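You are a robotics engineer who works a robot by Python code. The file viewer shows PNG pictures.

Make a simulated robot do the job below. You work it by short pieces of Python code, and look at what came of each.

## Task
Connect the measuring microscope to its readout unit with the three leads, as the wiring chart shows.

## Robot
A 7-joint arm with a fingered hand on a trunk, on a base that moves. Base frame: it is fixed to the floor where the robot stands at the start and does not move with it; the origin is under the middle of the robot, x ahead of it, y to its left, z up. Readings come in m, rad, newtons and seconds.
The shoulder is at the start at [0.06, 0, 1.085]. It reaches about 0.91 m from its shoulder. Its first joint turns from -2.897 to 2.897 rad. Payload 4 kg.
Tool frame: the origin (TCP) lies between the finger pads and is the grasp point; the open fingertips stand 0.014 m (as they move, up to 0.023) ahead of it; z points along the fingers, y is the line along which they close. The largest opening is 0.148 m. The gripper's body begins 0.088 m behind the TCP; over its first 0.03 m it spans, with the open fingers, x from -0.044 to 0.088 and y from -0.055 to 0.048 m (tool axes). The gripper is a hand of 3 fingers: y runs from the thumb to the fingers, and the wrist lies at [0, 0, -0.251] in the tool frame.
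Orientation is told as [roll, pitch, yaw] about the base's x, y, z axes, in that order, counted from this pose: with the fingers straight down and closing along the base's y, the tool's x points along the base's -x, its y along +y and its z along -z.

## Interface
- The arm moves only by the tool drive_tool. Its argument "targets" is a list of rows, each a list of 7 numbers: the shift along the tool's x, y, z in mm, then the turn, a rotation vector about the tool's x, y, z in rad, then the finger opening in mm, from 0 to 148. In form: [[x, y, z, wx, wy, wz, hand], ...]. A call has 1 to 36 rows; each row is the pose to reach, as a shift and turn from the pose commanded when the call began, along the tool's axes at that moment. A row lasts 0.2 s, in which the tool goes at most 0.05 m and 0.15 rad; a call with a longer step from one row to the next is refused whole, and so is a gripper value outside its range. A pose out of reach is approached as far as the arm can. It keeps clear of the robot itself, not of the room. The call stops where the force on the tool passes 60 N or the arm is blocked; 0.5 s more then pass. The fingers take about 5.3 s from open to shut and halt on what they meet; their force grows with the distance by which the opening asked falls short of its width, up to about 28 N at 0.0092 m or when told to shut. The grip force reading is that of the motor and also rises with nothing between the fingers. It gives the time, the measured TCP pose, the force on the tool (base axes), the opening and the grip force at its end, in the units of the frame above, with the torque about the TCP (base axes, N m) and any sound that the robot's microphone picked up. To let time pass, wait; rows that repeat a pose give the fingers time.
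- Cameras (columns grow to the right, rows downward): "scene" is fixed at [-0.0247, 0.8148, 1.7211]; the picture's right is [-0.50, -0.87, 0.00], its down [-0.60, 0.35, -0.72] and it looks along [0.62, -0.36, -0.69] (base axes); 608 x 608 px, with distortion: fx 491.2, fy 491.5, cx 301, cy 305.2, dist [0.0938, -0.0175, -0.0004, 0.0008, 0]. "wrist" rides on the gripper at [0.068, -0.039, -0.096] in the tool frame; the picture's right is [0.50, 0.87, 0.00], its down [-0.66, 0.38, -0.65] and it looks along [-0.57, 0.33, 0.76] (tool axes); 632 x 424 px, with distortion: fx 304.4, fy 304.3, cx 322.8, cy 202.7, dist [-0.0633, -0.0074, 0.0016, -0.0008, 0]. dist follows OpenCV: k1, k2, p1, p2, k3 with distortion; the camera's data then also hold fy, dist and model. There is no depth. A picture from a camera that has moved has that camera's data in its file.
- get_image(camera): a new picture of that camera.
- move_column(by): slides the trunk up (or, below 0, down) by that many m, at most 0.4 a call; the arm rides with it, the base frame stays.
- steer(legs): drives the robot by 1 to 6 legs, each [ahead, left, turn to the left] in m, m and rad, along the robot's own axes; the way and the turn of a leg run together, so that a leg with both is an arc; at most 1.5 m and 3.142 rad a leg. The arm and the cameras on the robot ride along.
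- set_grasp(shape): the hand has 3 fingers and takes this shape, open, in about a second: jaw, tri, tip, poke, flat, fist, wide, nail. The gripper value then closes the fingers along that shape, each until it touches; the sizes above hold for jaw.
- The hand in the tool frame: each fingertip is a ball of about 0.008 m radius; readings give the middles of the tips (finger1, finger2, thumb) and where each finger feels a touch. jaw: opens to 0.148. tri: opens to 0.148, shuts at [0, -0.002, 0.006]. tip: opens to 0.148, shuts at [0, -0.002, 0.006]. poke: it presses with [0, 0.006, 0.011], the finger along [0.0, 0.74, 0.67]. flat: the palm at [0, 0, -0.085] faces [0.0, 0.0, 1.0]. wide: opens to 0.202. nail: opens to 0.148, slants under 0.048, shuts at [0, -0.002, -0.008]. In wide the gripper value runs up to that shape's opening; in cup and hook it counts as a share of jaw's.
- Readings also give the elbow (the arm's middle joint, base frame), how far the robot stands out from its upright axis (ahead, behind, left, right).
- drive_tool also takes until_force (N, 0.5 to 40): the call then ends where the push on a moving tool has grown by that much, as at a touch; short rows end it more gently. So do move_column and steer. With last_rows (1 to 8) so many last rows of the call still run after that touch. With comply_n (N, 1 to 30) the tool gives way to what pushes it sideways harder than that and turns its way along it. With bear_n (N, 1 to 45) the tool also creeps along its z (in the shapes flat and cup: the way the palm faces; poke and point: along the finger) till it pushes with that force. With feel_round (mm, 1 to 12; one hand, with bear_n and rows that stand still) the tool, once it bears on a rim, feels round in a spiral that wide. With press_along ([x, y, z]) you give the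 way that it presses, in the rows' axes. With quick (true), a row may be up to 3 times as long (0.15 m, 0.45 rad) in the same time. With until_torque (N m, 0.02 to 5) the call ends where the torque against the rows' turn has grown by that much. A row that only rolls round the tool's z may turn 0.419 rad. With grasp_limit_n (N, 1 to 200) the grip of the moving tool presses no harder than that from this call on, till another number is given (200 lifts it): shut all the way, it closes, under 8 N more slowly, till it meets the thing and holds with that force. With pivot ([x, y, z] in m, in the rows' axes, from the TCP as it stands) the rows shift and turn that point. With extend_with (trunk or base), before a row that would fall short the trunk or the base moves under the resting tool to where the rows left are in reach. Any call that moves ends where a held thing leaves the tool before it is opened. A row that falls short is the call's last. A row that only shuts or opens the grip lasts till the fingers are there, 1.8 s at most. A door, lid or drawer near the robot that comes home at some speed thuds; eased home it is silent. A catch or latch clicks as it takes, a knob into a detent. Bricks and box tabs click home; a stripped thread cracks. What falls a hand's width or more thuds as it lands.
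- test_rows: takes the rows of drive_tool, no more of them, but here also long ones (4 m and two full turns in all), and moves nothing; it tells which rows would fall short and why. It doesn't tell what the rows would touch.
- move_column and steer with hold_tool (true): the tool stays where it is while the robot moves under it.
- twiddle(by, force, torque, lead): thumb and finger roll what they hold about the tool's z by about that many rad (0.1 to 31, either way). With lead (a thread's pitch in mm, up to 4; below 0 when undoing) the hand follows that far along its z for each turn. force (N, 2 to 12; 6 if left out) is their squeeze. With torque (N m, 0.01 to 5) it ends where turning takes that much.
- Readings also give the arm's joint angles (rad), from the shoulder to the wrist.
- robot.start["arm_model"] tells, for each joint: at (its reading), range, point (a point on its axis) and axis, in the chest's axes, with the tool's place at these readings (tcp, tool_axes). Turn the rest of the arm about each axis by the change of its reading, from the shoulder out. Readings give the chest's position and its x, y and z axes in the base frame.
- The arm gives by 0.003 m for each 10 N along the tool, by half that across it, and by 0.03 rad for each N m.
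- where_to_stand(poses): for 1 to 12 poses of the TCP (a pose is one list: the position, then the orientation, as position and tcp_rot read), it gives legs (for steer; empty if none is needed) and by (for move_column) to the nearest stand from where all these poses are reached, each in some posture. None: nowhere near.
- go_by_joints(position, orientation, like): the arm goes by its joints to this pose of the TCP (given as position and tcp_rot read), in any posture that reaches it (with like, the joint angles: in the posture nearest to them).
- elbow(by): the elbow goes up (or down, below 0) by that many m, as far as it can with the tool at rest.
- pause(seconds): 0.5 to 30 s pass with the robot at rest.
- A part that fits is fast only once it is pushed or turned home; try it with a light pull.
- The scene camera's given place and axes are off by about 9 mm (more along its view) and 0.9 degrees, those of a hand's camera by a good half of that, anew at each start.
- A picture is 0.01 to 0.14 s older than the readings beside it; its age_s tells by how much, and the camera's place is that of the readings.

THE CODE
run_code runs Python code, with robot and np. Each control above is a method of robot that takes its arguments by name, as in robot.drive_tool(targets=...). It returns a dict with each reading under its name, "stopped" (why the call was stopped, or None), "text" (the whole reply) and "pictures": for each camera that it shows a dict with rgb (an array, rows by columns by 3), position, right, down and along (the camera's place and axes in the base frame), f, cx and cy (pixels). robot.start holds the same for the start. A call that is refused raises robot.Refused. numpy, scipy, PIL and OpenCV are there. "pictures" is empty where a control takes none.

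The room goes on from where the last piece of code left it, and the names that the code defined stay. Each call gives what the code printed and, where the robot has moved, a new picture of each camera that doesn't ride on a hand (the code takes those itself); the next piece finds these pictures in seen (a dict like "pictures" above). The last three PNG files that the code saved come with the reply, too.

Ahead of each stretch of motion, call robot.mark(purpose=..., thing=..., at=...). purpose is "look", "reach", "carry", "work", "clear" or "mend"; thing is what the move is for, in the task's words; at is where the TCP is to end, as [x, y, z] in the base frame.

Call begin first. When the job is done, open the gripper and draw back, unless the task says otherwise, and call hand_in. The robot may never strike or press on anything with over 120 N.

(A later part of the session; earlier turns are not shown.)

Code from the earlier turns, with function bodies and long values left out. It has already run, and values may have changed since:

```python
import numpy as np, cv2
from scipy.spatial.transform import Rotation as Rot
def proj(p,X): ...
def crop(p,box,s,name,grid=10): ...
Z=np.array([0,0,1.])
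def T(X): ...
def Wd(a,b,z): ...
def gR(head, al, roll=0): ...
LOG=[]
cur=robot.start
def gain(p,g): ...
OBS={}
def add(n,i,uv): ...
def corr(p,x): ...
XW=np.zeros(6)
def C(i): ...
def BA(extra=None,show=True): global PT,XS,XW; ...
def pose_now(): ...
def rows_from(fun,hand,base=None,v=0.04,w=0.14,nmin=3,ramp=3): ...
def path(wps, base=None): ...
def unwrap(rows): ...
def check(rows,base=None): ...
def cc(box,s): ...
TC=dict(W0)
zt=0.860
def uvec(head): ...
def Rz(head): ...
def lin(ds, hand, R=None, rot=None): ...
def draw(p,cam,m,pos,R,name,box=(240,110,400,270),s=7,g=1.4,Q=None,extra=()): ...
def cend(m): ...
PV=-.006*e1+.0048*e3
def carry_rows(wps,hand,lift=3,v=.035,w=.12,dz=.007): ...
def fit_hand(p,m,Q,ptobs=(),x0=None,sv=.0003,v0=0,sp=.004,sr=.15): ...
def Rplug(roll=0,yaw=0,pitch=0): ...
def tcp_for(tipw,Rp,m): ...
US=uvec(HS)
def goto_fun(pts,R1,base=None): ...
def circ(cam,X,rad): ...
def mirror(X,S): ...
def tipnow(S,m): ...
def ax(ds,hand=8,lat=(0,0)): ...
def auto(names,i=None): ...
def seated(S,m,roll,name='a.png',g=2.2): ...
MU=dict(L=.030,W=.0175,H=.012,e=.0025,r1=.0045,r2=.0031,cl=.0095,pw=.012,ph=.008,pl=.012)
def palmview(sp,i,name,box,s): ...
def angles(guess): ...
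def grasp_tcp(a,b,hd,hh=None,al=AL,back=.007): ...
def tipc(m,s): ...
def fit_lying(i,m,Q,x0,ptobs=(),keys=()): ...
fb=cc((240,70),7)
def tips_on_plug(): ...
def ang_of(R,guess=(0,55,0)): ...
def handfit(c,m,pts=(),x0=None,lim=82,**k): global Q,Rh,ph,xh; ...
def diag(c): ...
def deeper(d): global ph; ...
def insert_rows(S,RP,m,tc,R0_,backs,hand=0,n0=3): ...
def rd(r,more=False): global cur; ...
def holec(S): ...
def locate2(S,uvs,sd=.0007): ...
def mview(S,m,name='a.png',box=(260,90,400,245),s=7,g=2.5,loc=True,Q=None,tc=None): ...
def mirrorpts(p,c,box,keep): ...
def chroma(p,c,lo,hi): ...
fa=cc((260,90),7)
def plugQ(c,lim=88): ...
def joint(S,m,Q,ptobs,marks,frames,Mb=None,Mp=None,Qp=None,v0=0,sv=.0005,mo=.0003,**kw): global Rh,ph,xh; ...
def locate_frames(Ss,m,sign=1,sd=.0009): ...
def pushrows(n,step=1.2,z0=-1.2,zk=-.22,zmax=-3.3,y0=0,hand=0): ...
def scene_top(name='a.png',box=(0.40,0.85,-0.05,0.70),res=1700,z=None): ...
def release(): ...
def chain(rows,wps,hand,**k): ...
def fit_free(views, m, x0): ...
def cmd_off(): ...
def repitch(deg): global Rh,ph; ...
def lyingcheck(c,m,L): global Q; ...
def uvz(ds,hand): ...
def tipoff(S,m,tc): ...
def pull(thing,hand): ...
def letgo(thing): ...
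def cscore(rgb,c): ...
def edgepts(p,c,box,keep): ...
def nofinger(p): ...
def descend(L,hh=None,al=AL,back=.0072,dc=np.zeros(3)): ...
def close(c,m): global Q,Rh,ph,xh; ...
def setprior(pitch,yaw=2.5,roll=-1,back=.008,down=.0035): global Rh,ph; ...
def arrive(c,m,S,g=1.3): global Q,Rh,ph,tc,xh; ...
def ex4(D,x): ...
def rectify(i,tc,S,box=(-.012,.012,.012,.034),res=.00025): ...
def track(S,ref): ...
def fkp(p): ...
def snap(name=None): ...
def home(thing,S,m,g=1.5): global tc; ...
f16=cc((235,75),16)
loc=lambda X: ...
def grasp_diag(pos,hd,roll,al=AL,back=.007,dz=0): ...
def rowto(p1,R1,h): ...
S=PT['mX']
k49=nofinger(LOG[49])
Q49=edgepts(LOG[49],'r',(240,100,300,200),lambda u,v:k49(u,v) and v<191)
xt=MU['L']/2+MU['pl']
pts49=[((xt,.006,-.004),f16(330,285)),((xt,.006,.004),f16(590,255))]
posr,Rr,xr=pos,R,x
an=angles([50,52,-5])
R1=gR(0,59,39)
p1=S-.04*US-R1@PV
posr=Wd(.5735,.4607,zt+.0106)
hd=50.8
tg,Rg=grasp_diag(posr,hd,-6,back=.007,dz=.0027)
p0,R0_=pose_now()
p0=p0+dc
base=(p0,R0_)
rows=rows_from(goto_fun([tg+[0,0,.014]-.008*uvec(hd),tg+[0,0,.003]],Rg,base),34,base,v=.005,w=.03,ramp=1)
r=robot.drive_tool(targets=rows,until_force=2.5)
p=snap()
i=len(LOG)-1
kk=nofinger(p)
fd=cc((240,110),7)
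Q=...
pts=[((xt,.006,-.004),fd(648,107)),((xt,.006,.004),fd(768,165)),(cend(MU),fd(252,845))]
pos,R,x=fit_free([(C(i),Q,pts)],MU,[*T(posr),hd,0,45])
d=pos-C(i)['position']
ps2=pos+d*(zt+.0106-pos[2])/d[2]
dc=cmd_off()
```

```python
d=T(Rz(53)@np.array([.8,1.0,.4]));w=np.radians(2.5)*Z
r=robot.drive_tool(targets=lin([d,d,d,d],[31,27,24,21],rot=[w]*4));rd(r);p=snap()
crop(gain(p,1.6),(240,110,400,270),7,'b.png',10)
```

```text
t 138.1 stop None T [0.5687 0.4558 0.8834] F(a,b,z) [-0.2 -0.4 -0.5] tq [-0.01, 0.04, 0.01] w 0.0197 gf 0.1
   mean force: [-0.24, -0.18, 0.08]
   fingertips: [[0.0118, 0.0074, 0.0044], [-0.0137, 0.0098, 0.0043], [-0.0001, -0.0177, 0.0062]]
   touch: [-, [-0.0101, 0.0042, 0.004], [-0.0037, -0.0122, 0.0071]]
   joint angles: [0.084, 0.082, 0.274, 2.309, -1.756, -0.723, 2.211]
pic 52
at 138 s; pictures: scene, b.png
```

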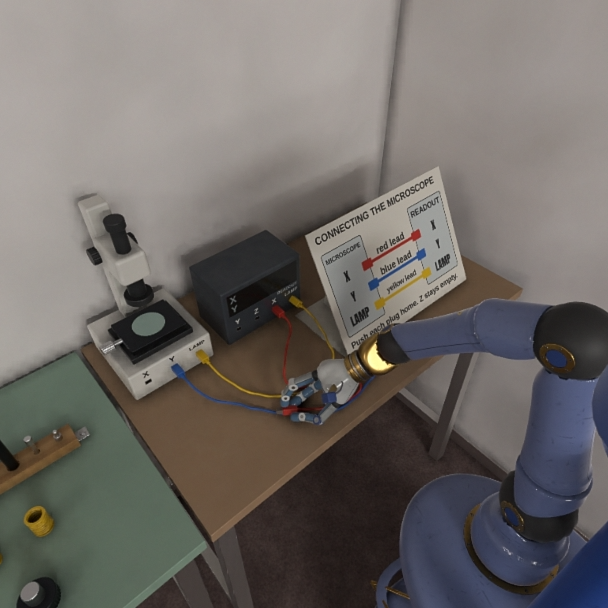

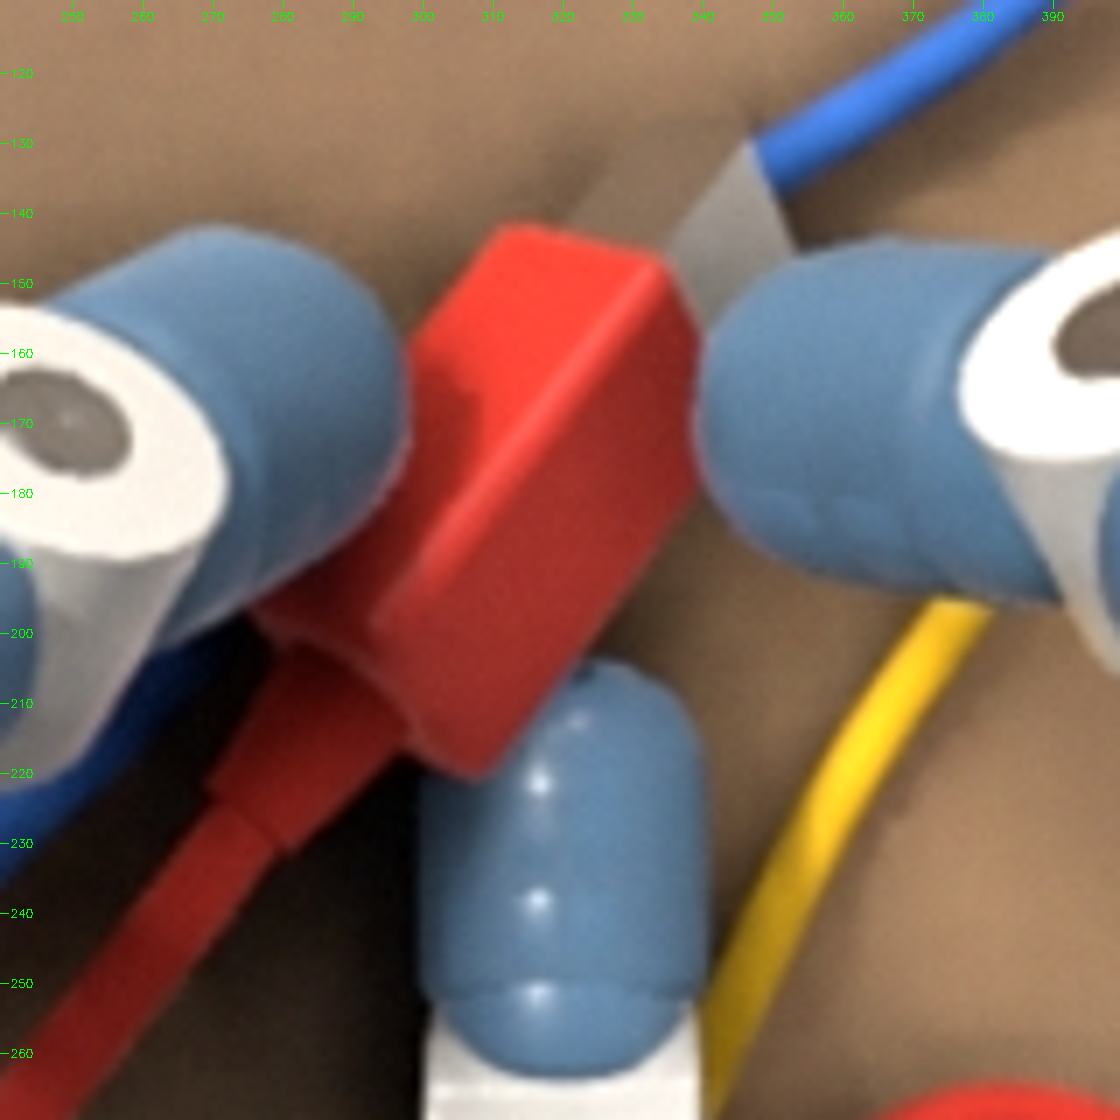

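```python
Q=plugQ('r');Q=np.r_[Q,[fd(*q) for q in[(260,705),(222,765),(335,808),(380,762),(440,768),(640,560),(680,505)]]]
ph,Rh,xh=fit_hand(p,MU,Q,[(cend(MU),fd(248,820)),(tipc(MU,1),fd(750,140))],sv=.0006);tips_on_plug();draw(p,corr(TC,XW),MU,ph,Rh,'b.png',Q=Q)
print('world',T(p['tcp']+p['R']@ph),Rot.from_matrix(Rz(53).T@p['R']@Rh).as_rotvec(degrees=True))
print([(Rh.T@(np.array(t)-ph)*1000).round(1) for t in([-0.0101, 0.0042, 0.004], [-0.0037, -0.0122, 0.0071])])
q=LOG[41];draw(q,corr(TC,XW),MU,ph,Rh,'a.png')
```

```text
shift mm [ 1.8  0.3 -1.2] roll,pitch(down+),yaw deg [12.  -4.4  3.8] sd [0.3 0.4 0.6] [2.  1.5 1. ] bias 0.45 cost 16.3 72 tip [34.9  1.8  1. ]
tips on plug [[5.6, 3.1, 19.7], [-9.5, -13.8, 7.7], [-7.7, 15.5, -1.4]]
world [0.5732 0.4633 0.8706] [18.0617 -4.3895  3.8161]
[array([-9.1, -7.2,  6.7]), array([-7.6,  8.9, -0.9])]
at 138 s; pictures: b.png, a.png
```

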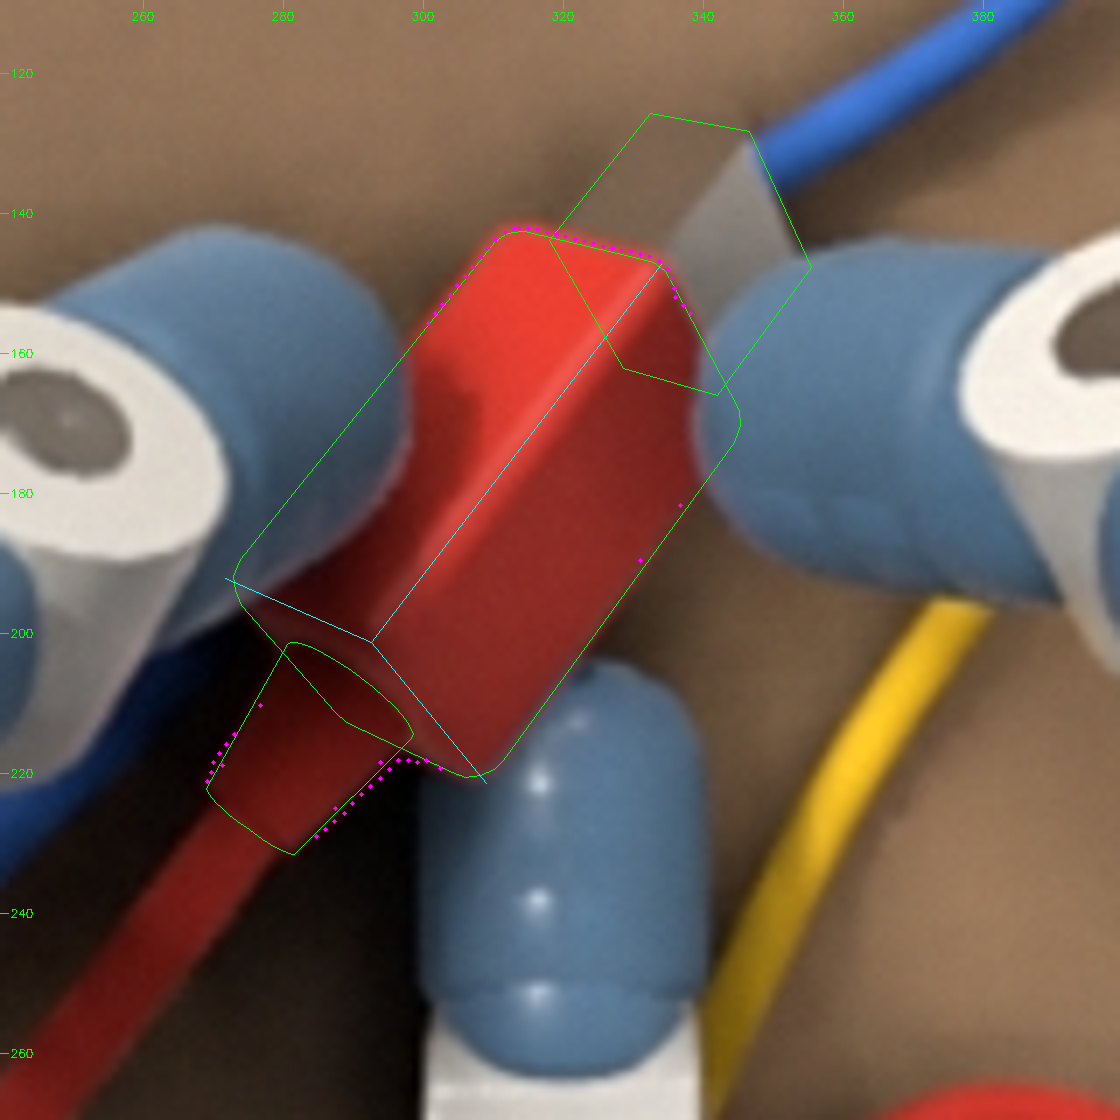

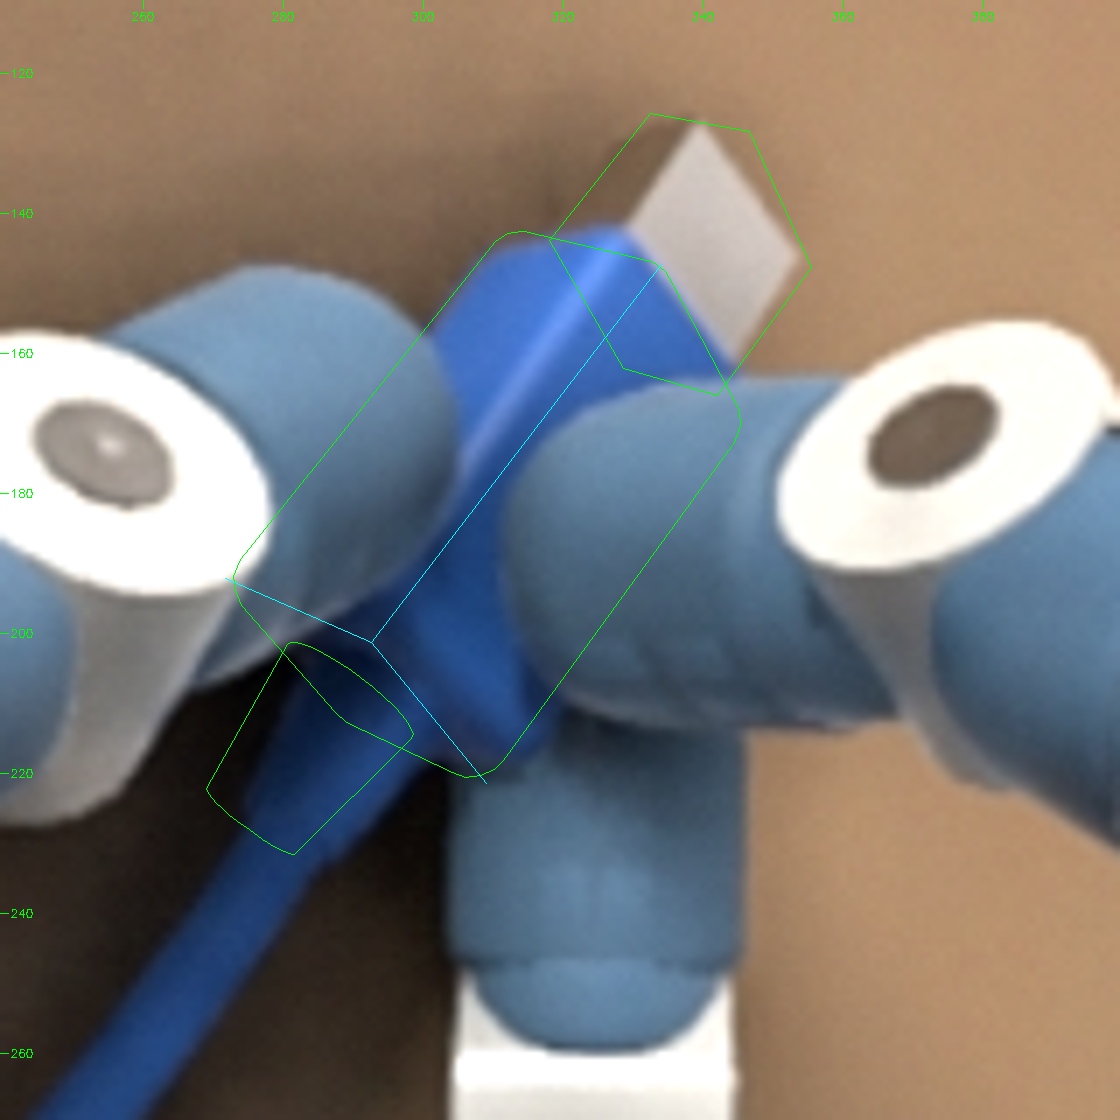

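```python
print([round(float(np.linalg.norm(np.subtract(*LOG[k]['rd']['fingertips'][1:]))*1000),1) for k in(41,42,43,44,45,46,47,52)])
p0,R0_=pose_now();thb=p0+R0_@np.array(cur['fingertips'][2]);print('tipz',[round(float((p0+R0_@np.array(t))[2]-zt)*1000,1) for t in cur['fingertips']])
ds=[];ws=[]
for a_,dz in[(3,0),(6,0),(8,0),(8,0),(8,-.3),(8,-.6)]:
    w=uvec(53)*np.radians(a_);ws.append(w);ds.append(T(thb+Rot.from_rotvec(w).apply(p0-thb)-p0)*1000+[0,0,dz])
rows=lin(ds,[21,21,21,21,18,15],rot=ws);check(rows)
r=robot.drive_tool(targets=rows);rd(r);p=snap()
Q=plugQ('r');ph,Rh,xh=fit_hand(p,MU,Q);tips_on_plug();draw(p,corr(TC,XW),MU,ph,Rh,'b.png',Q=Q)
print('world',T(p['tcp']+p['R']@ph),Rot.from_matrix(Rz(53).T@p['R']@Rh).as_rotvec(degrees=True))
crop(gain(p,1.3),(0,0,632,424),2,'c.png',50)
```

```text
[26.2, 23.4, 23.4, 23.4, 23.4, 23.4, 24.7, 30.7]
tipz [30.7, 12.9, 13.3]
clearance {'table': (-0.0036, 12, 2), 'chart': (0.0855, 70, 5), 'readout': (0.2102, 4, 2), 'micro': (0.2136, 4, 2)}
t 140.5 stop None T [0.5701 0.4557 0.8798] F(a,b,z) [ 0.1 -1.3  2.8] tq [0.02, -0.01, 0.01] w 0.0187 gf 12.1
   fingertips: [[0.0066, 0.0039, 0.0002], [-0.0103, 0.0094, 0.0045], [-0.0008, -0.0147, 0.0041]]
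   touch: [[0.0021, 0.0054, 0.0103], [-0.0069, 0.005, 0.0029], [-0.0013, -0.0095, 0.0053]]
   joint angles: [0.099, 0.147, 0.255, 2.253, -1.827, -0.82, 2.339]
pic 53
shift mm [1.6 0.3 1.6] roll,pitch(down+),yaw deg [-2.2  4.2  4.6] sd [0.3 0.3 0.5] [1.4 1.6 1.1] bias 0.5 cost 4.9 66 tip [34.6  2.4 -0.3]
tips on plug [[-4.0, -0.7, 14.8], [-8.1, -13.1, 2.0], [-8.5, 12.8, 0.1]]
world [0.5732 0.4638 0.8709] [11.7358  4.0511  5.6527]
at 141 s; pictures: scene, b.png, c.png
```

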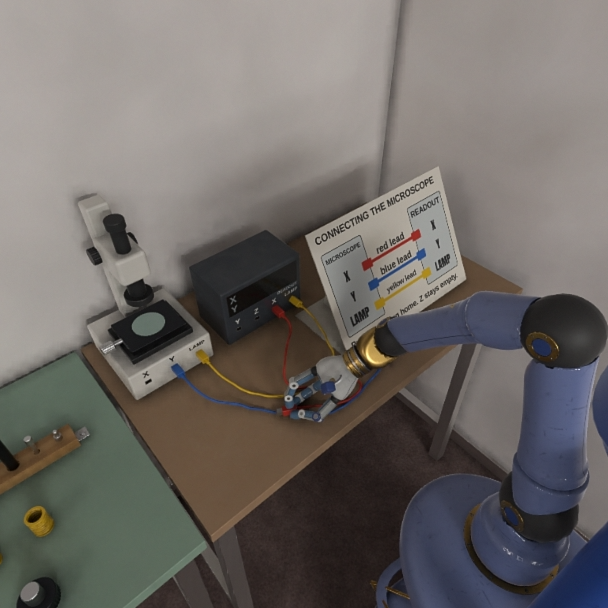

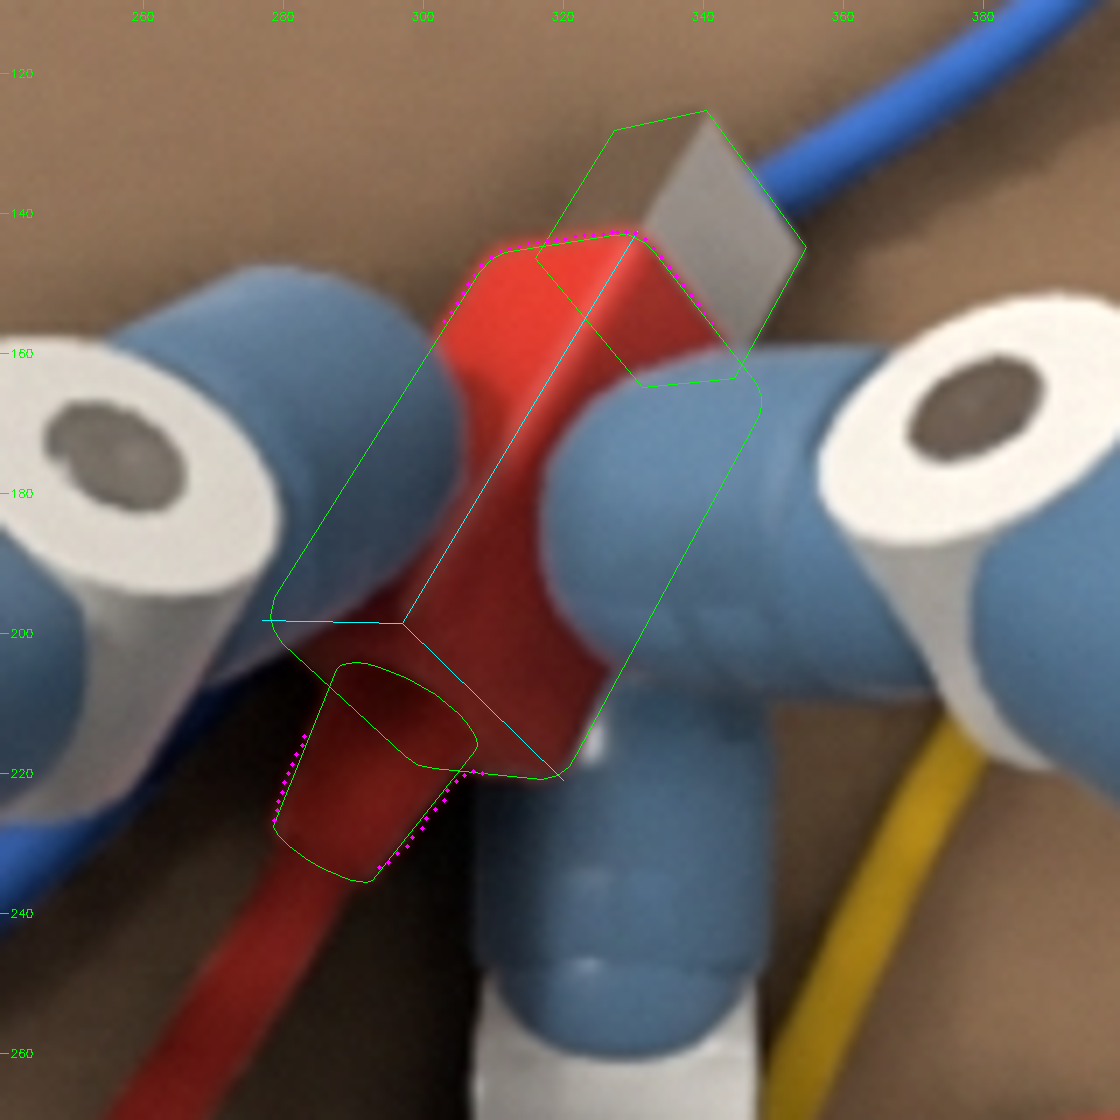

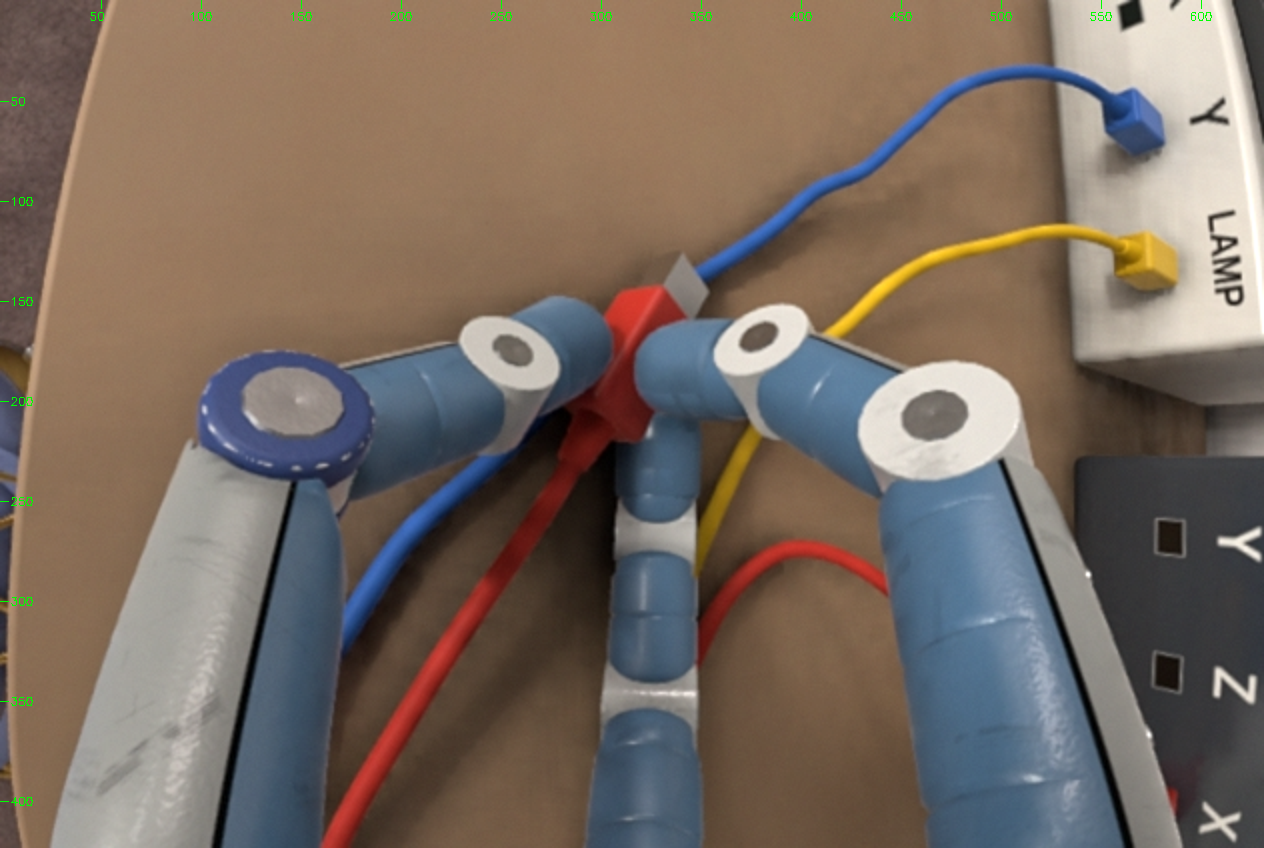

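```python
HG=10;S=PT['mX'];an=angles([53,52,-14]);print(an)
setprior(7,yaw=3.5,roll=-1.5,back=.008,down=.0018);RP=Rplug(0,0,0);p1,R1=tcp_for(S-.007*US,RP,MU);a1=ang_of(R1);print(T(p1),a1)
for mid in([[.625,.535,.935,30,56,-4]],[[.625,.535,.935,38,55,-6]],[[.59,.49,.93,25,55,-5],[.64,.555,.935,8,57,0]]):
    rows=carry_rows([[0,0,0,*an],*mid,[.725,.642,.923,*a1],[*T(p1),*a1]],HG,v=.028,w=.11)
    t=robot.test_rows(targets=rows)['text'];print(len(rows),t.split('\n')[0][:300])
    if t.startswith('every'): break
assert t.startswith('every') and check(rows[1:])>.004
robot.mark(purpose='carry',thing='red plug to the microscope X socket',at=list(p1))
r=robot.drive_tool(targets=rows);rd(r);p=arrive('r',MU,S,1.0)
```

```text
[np.float64(53.51716586710423), np.float64(51.66386272509556), np.float64(-13.911343622693703)]
[0.7641 0.6494 0.907 ] [np.float64(-3.8507532104711752), np.float64(58.951842375964326), np.float64(-1.7088806418431959)]
17 every row is in reach
clearance {'table': (0.0131, 12, 0), 'chart': (0.0914, 69, 0), 'readout': (0.1769, 10, 15), 'micro': (0.0303, 5, 15)}
t 145.6 stop None T [0.7637 0.6479 0.9075] F(a,b,z) [-0.8  0.6 -0.6] tq [0.0, -0.02, 0.03] w 0.0183 gf 17.1
   fingertips: [[0.0058, 0.0032, 0.001], [-0.0104, 0.0086, 0.0036], [-0.0008, -0.0147, 0.0041]]
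   touch: [[0.0001, 0.0033, 0.0082], [-0.0077, 0.0044, 0.0042], [-0.0018, -0.0116, 0.005]]
   joint angles: [-1.548, 0.97, -1.122, 1.384, 0.215, 0.379, 1.85]
pic 54
elbow [0.2442 0.5622 1.0927]
shift mm [1.1 0.8 0.6] roll,pitch(down+),yaw deg [-1.4  6.7  3.2] sd [0.5 0.5 0.7] [1.4 1.8 1.2] bias -0.59 cost 8.3 64 tip [34.1  2.2 -2.4]
tips on plug [[-4.2, -0.8, 14.4], [-8.5, -13.1, 3.0], [-8.5, 12.0, 0.6]]
tip-hole [-7.2 -1.1  0.4] roll,pitch,yaw [ 0.3 -0.6 -0.4]
at 146 s; pictures: scene, c.png, a.png, b.png
```

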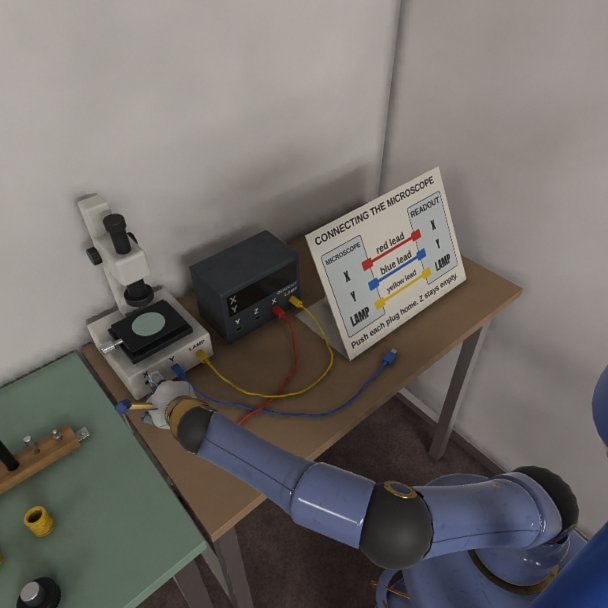

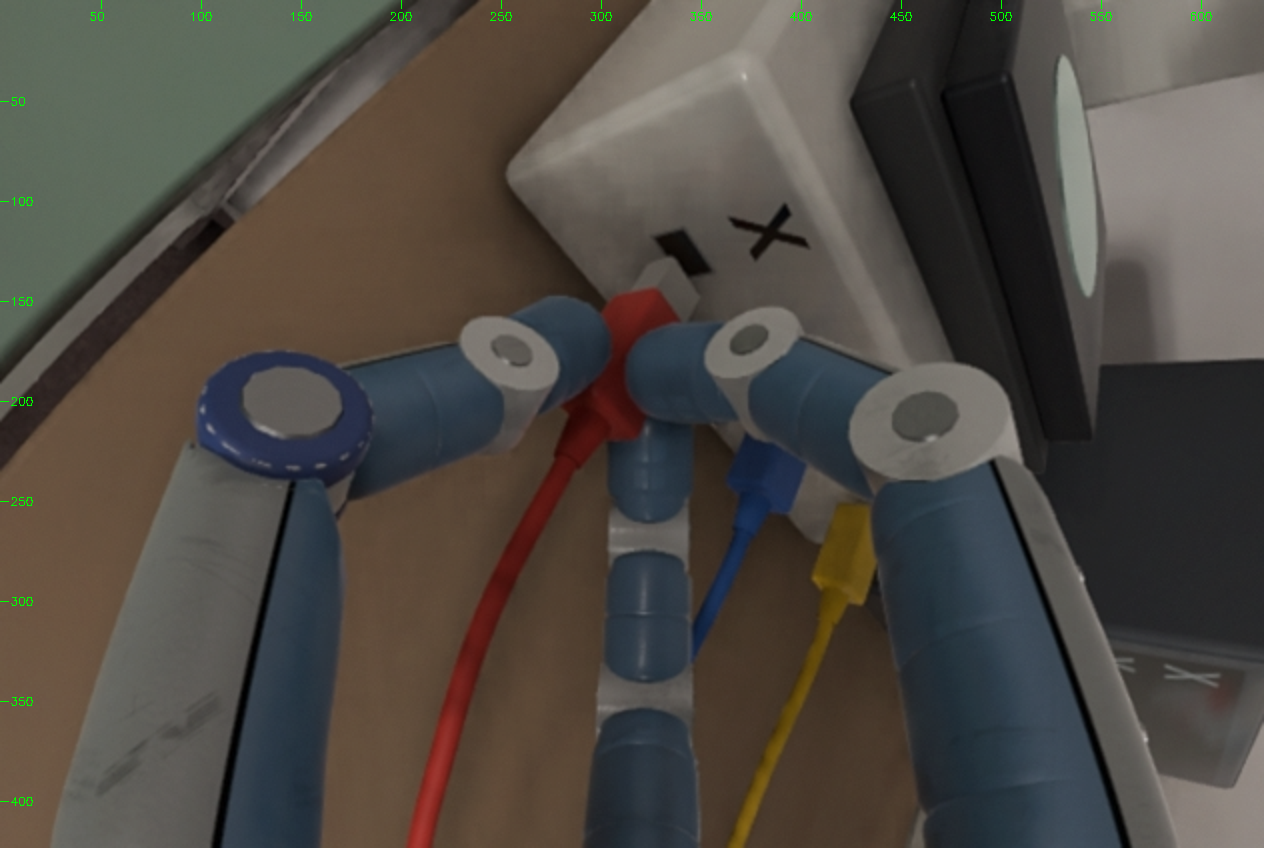

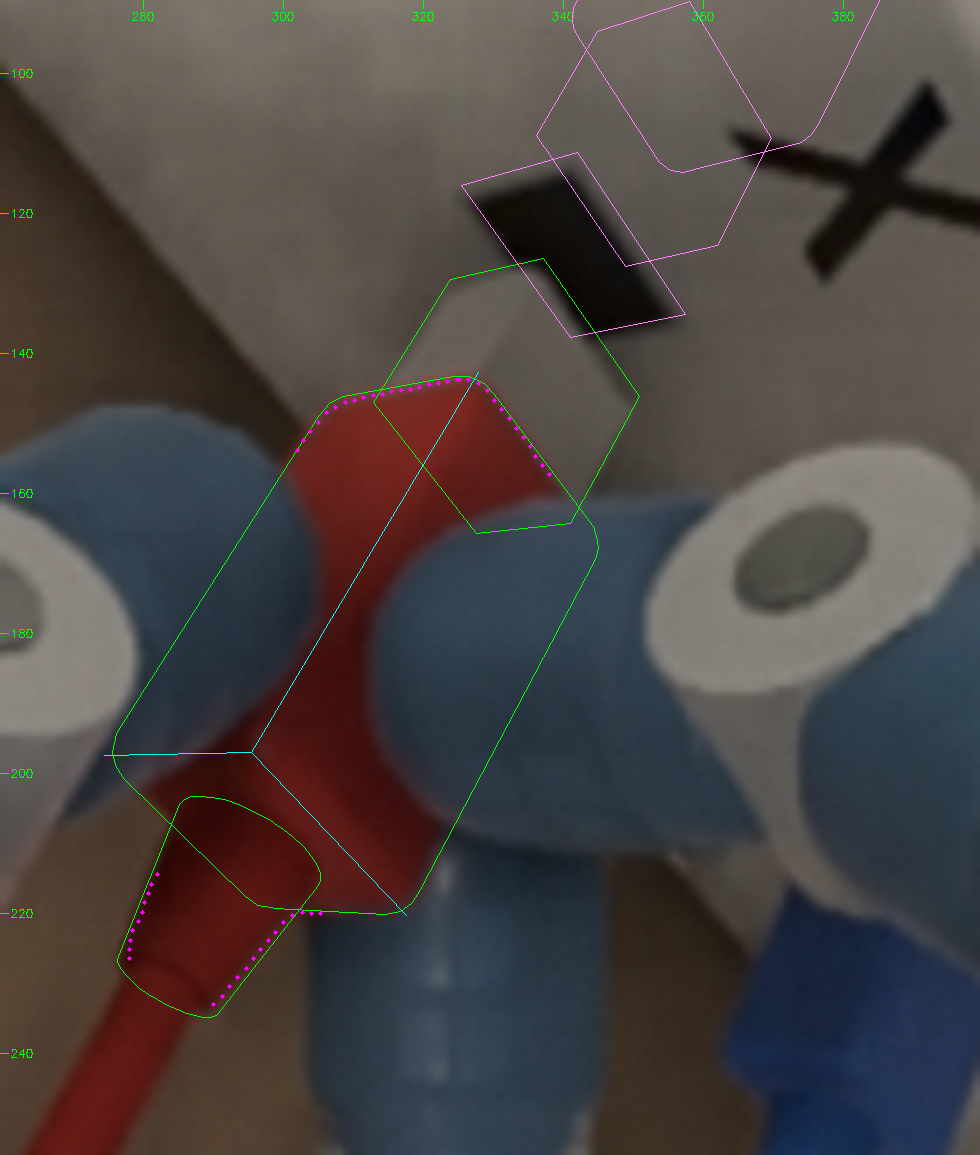

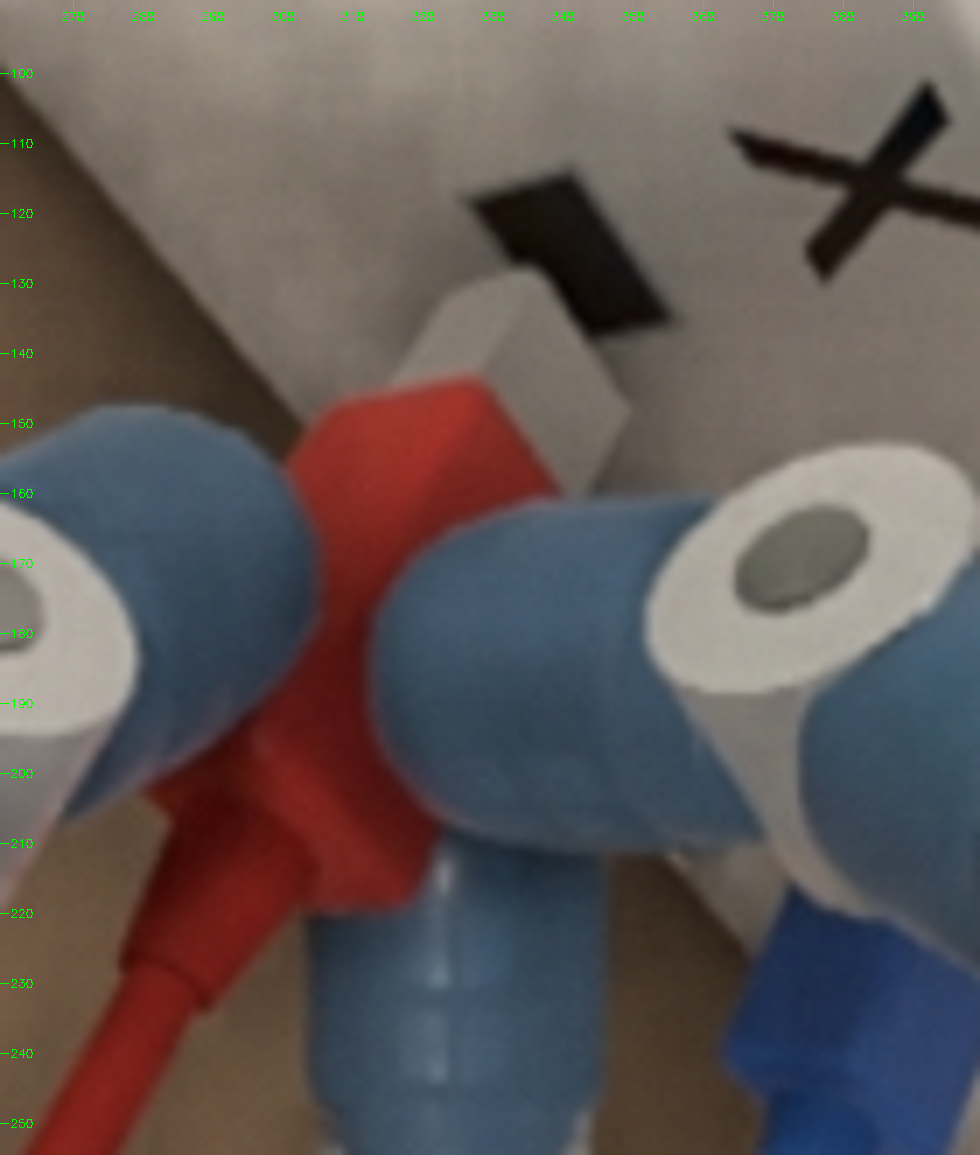

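```python
i=len(LOG)-1
hc=[fa(467,200),fa(572,171),fa(676,321),fa(571,343)];hu=diag(hc);print(hu,proj(C(i),S))
add('mX',i,hu);BA(ex4,show=False);S=PT['mX'];print(T(S),{k:(proj(C(k),S)[0]-uv).round(1).tolist() for k,uv in OBS['mX'].items()})
Qp=[fa(*q) for q in[(405,358),(430,316),(470,283),(510,267),(553,292),(578,330),(612,380),(618,430),(595,474)]]
tc=joint(S,MU,Q,[(cend(MU),fa(167,988))],[(S,hu)],[],Qp=Qp,v0=-.0002,sv=.0004,g=1.6)
REF=(i,tc.copy())
```

```text
[341.14   126.7126] [[341.4169 125.1304]]
XW [-0.0011 -0.0058 -0.001   0.0019 -0.0022  0.0074] sd [0.0011 0.0009 0.001  0.0003 0.0005 0.0004]
XS [-0.0022 -0.0089  0.0109  0.0037  0.0078 -0.0049] cost 26.715438794504816 313
[0.8058 0.6491 0.8976] {'s': [0.2, 0.0], 0: [-0.1, 0.3], 1: [-0.2, -0.5], 2: [0.4, -0.1], 54: [0.2, -0.6]}
in hand [1.3 0.6 0.3] [-0.9  8.2  2.1] bias -0.4 tcp shift [0.2 0.2 0.1] cost 9.7 75
tips on plug [[-4.8, -0.5, 14.5], [-8.6, -13.0, 3.2], [-8.9, 12.1, 0.5]]
tip-hole [-6.3 -1.5 -0.6] roll,pitch,yaw [ 0.9  1.  -1.4]
at 146 s; pictures: a.png
```

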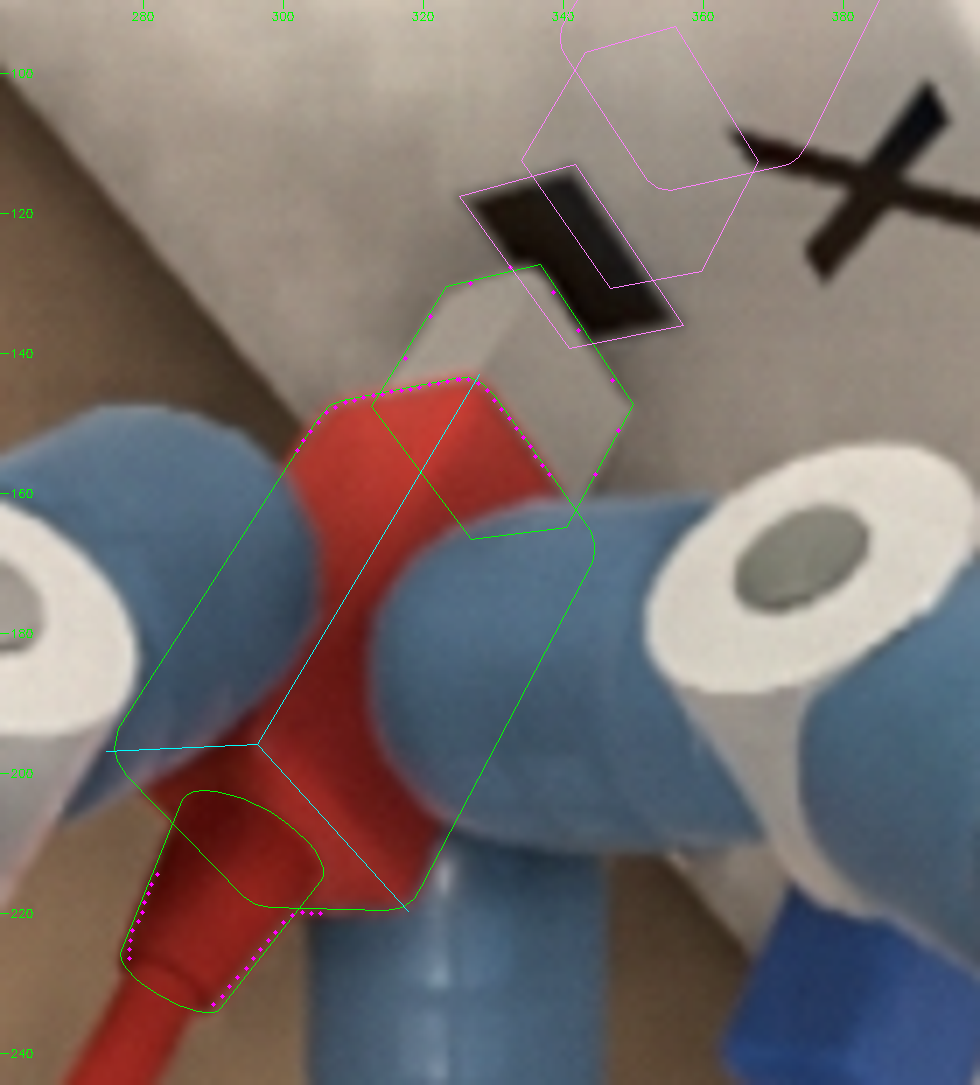

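```python
HG=7
RP=Rplug(0,-.3,.3);p1,R1=tcp_for(S-.0037*US+.0002*Z,RP,MU)
rows=rows_from(goto_fun([p1],R1,(tc,p['R'])),HG,(tc,p['R']),v=.003,w=.03,ramp=1,nmin=2)
robot.mark(purpose='work',thing='red plug into the microscope X socket',at=list(p1+.015*US))
r=robot.drive_tool(targets=rows);rd(r);p=snap()
Qold=Q;Q=plugQ('r');_=fit_hand(p,MU,Q,x0=xh,v0=-.0002);_=fit_hand(p,MU,Qold,x0=xh,v0=-.0002)
tc=mview(S,MU,tc=track(S,REF),g=1.6,Q=Q);crop(gain(p,1.4),(260,90,400,255),7,'b.png',10)
```

```text
t 146.6 stop None T [0.7661 0.6486 0.9077] F(a,b,z) [-0.1  0.   0. ] tq [0.02, 0.01, 0.0] w 0.0182 gf 19.7
   fingertips: [[0.006, 0.0028, 0.0018], [-0.01, 0.0084, 0.0024], [-0.0008, -0.0147, 0.0041]]
   touch: [[0.0007, 0.0037, 0.0085], [-0.0079, 0.0048, 0.0033], [-0.0013, -0.0107, 0.0054]]
   joint angles: [-1.543, 0.969, -1.115, 1.381, 0.206, 0.368, 1.834]
pic 55
shift mm [ 1.7  0.  -0.4] roll,pitch(down+),yaw deg [-1.2  9.1  1.9] sd [0.3 0.3 0.4] [1.3 1.1 0.8] bias -0.28 cost 4.7 62 tip [34.6  0.8 -4.5]
shift mm [ 1.9  0.1 -0.4] roll,pitch(down+),yaw deg [-1.1  8.2  2.1] sd [0.3 0.3 0.5] [1.4 1.  0.8] bias -0.27 cost 7.5 64 tip [34.8  1.  -4.2]
track shift [-0.3 -0.5  0.1] cost 1.7
tip-hole [-4.5 -0.3  0.2] roll,pitch,yaw [-0.1  0.8 -0.5]
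at 147 s; pictures: scene, a.png, b.png
```

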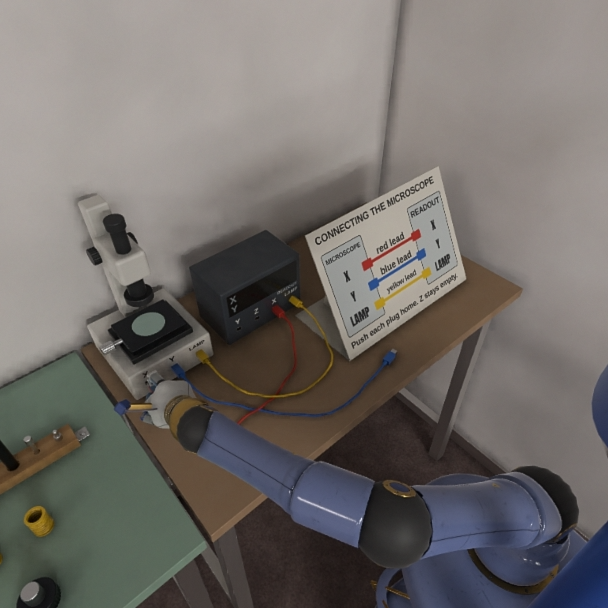

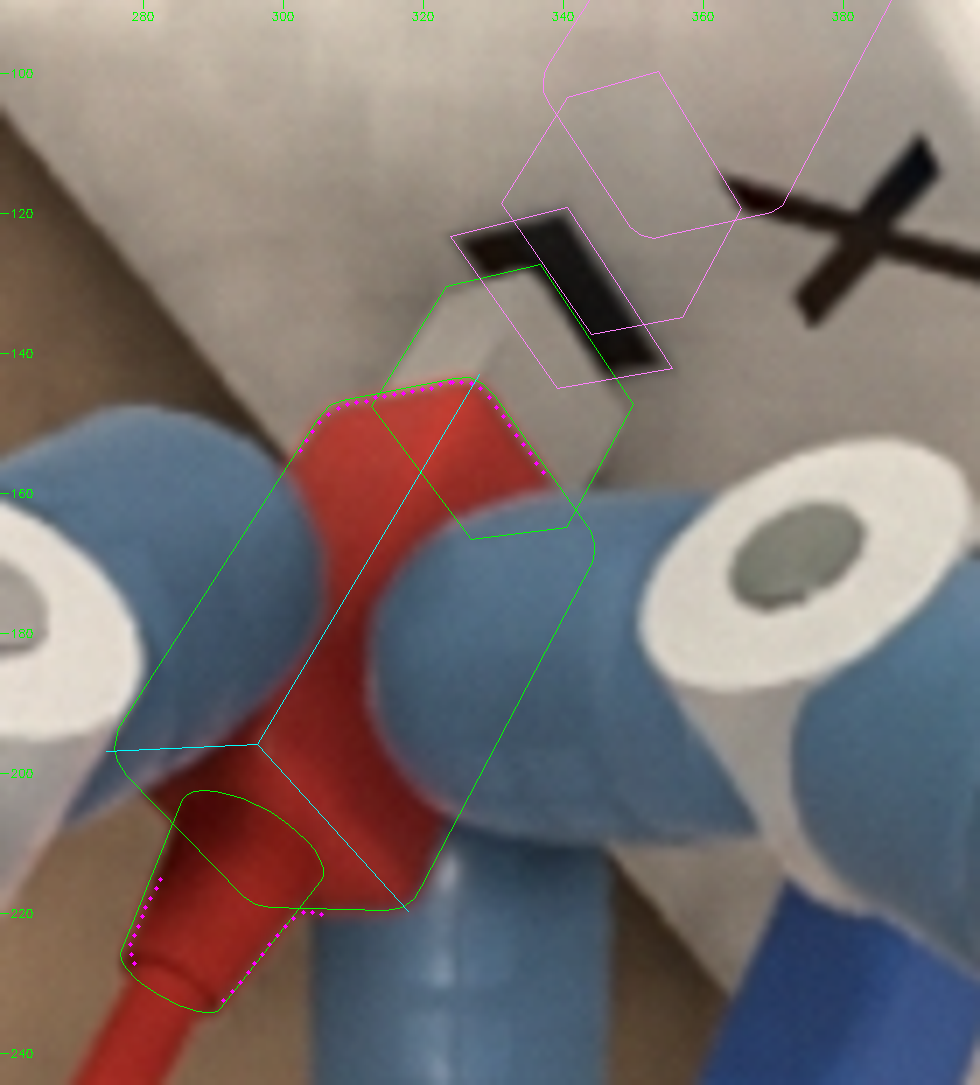

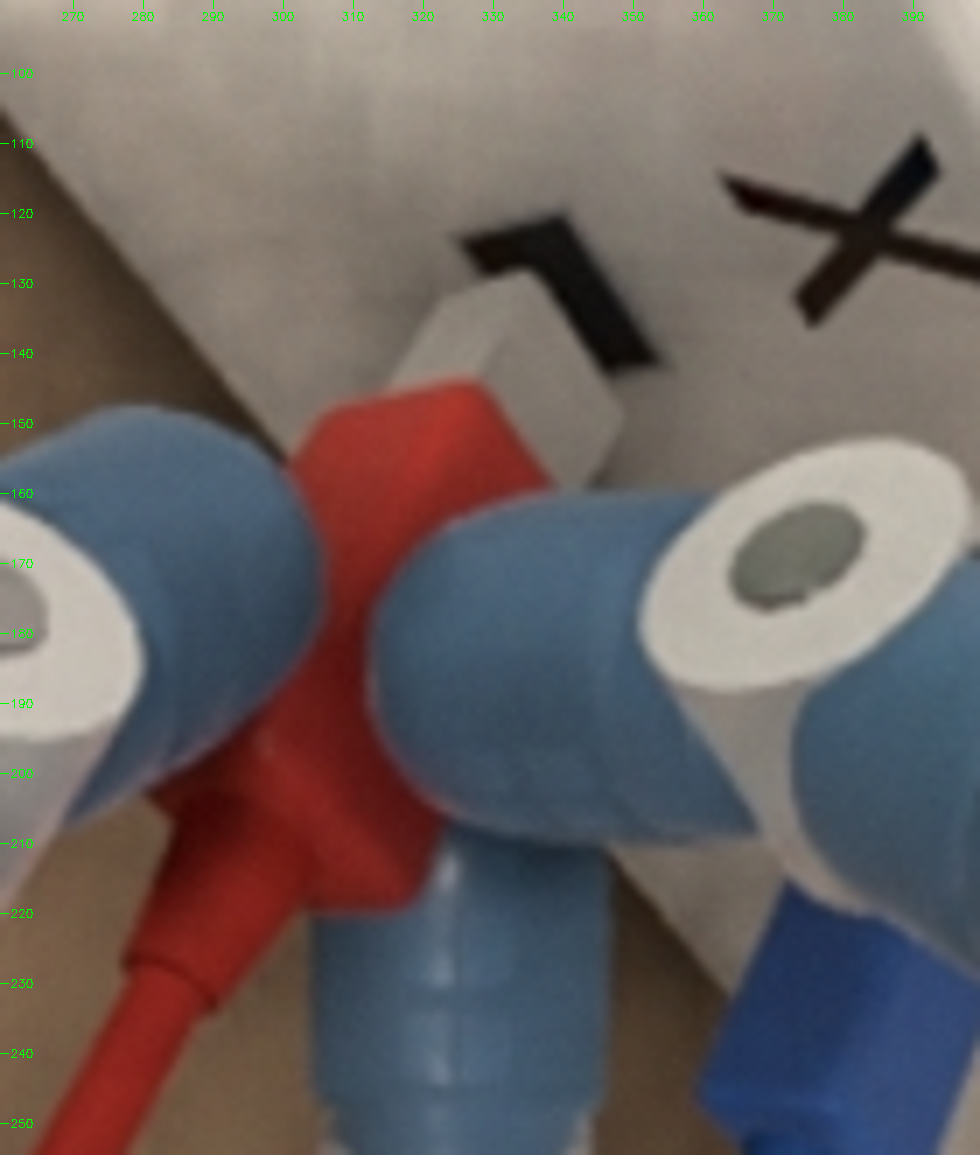

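```python
Qp=[fa(*q) for q in[(403,360),(428,318),(470,285),(510,269),(553,300),(578,338),(608,385),(613,438),(592,476)]]
hu2=proj(dict(C(55),position=C(55)['position']+tc-p['tcp']),S)[0]
tc=joint(S,MU,Q,[(cend(MU),fa(170,990))],[(S,hu2)],[],Qp=Qp,v0=-.0002,sv=.0004,g=1.6)
o=tipoff(S,MU,tc);assert max(abs(o[1:]))<.9
r=robot.drive_tool(targets=ax(np.arange(.8,18,1.2),HG,(-.7*o[1],-.7*(o[2]-.15))),until_force=7);rd(r);p=snap()
tc=mview(S,MU,loc=False,g=1.6)
```

```text
in hand [1.2 0.5 0.3] [-0.8  8.8  2.1] bias -0.4 tcp shift [-0.2 -0.5  0.1] cost 7.9 73
tips on plug [[-4.1, 0.0, 14.1], [-9.4, -12.5, 4.0], [-8.8, 12.2, 0.4]]
tip-hole [-4.6 -0.4 -0.2] roll,pitch,yaw [ 0.1  1.3 -0.4]
t 149.3 stop stopped in row 11: the force on the tool changed by as much as was asked; the commanded pose now lies on the row's line, as far along as the tool got T [0.775  0.6495 0.9087] F(a,b,z) [-2.5  1.2  0.2] tq [-0.04, 0.0, 0.05] w 0.0184 gf 27.8
   fingertips: [[0.0048, 0.0014, 0.0007], [-0.01, 0.0084, 0.0024], [-0.0002, -0.0161, 0.004]]
   touch: [[0.0005, 0.0039, 0.009], [-0.008, 0.0042, 0.0038], [-0.0021, -0.0109, 0.0041]]
   joint angles: [-1.508, 0.977, -1.101, 1.339, 0.209, 0.38, 1.826]
pic 56
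tip-hole [5.2 0.4 1.5] roll,pitch,yaw [ 0.   1.2 -0.6]
at 149 s; pictures: scene, a.png
```

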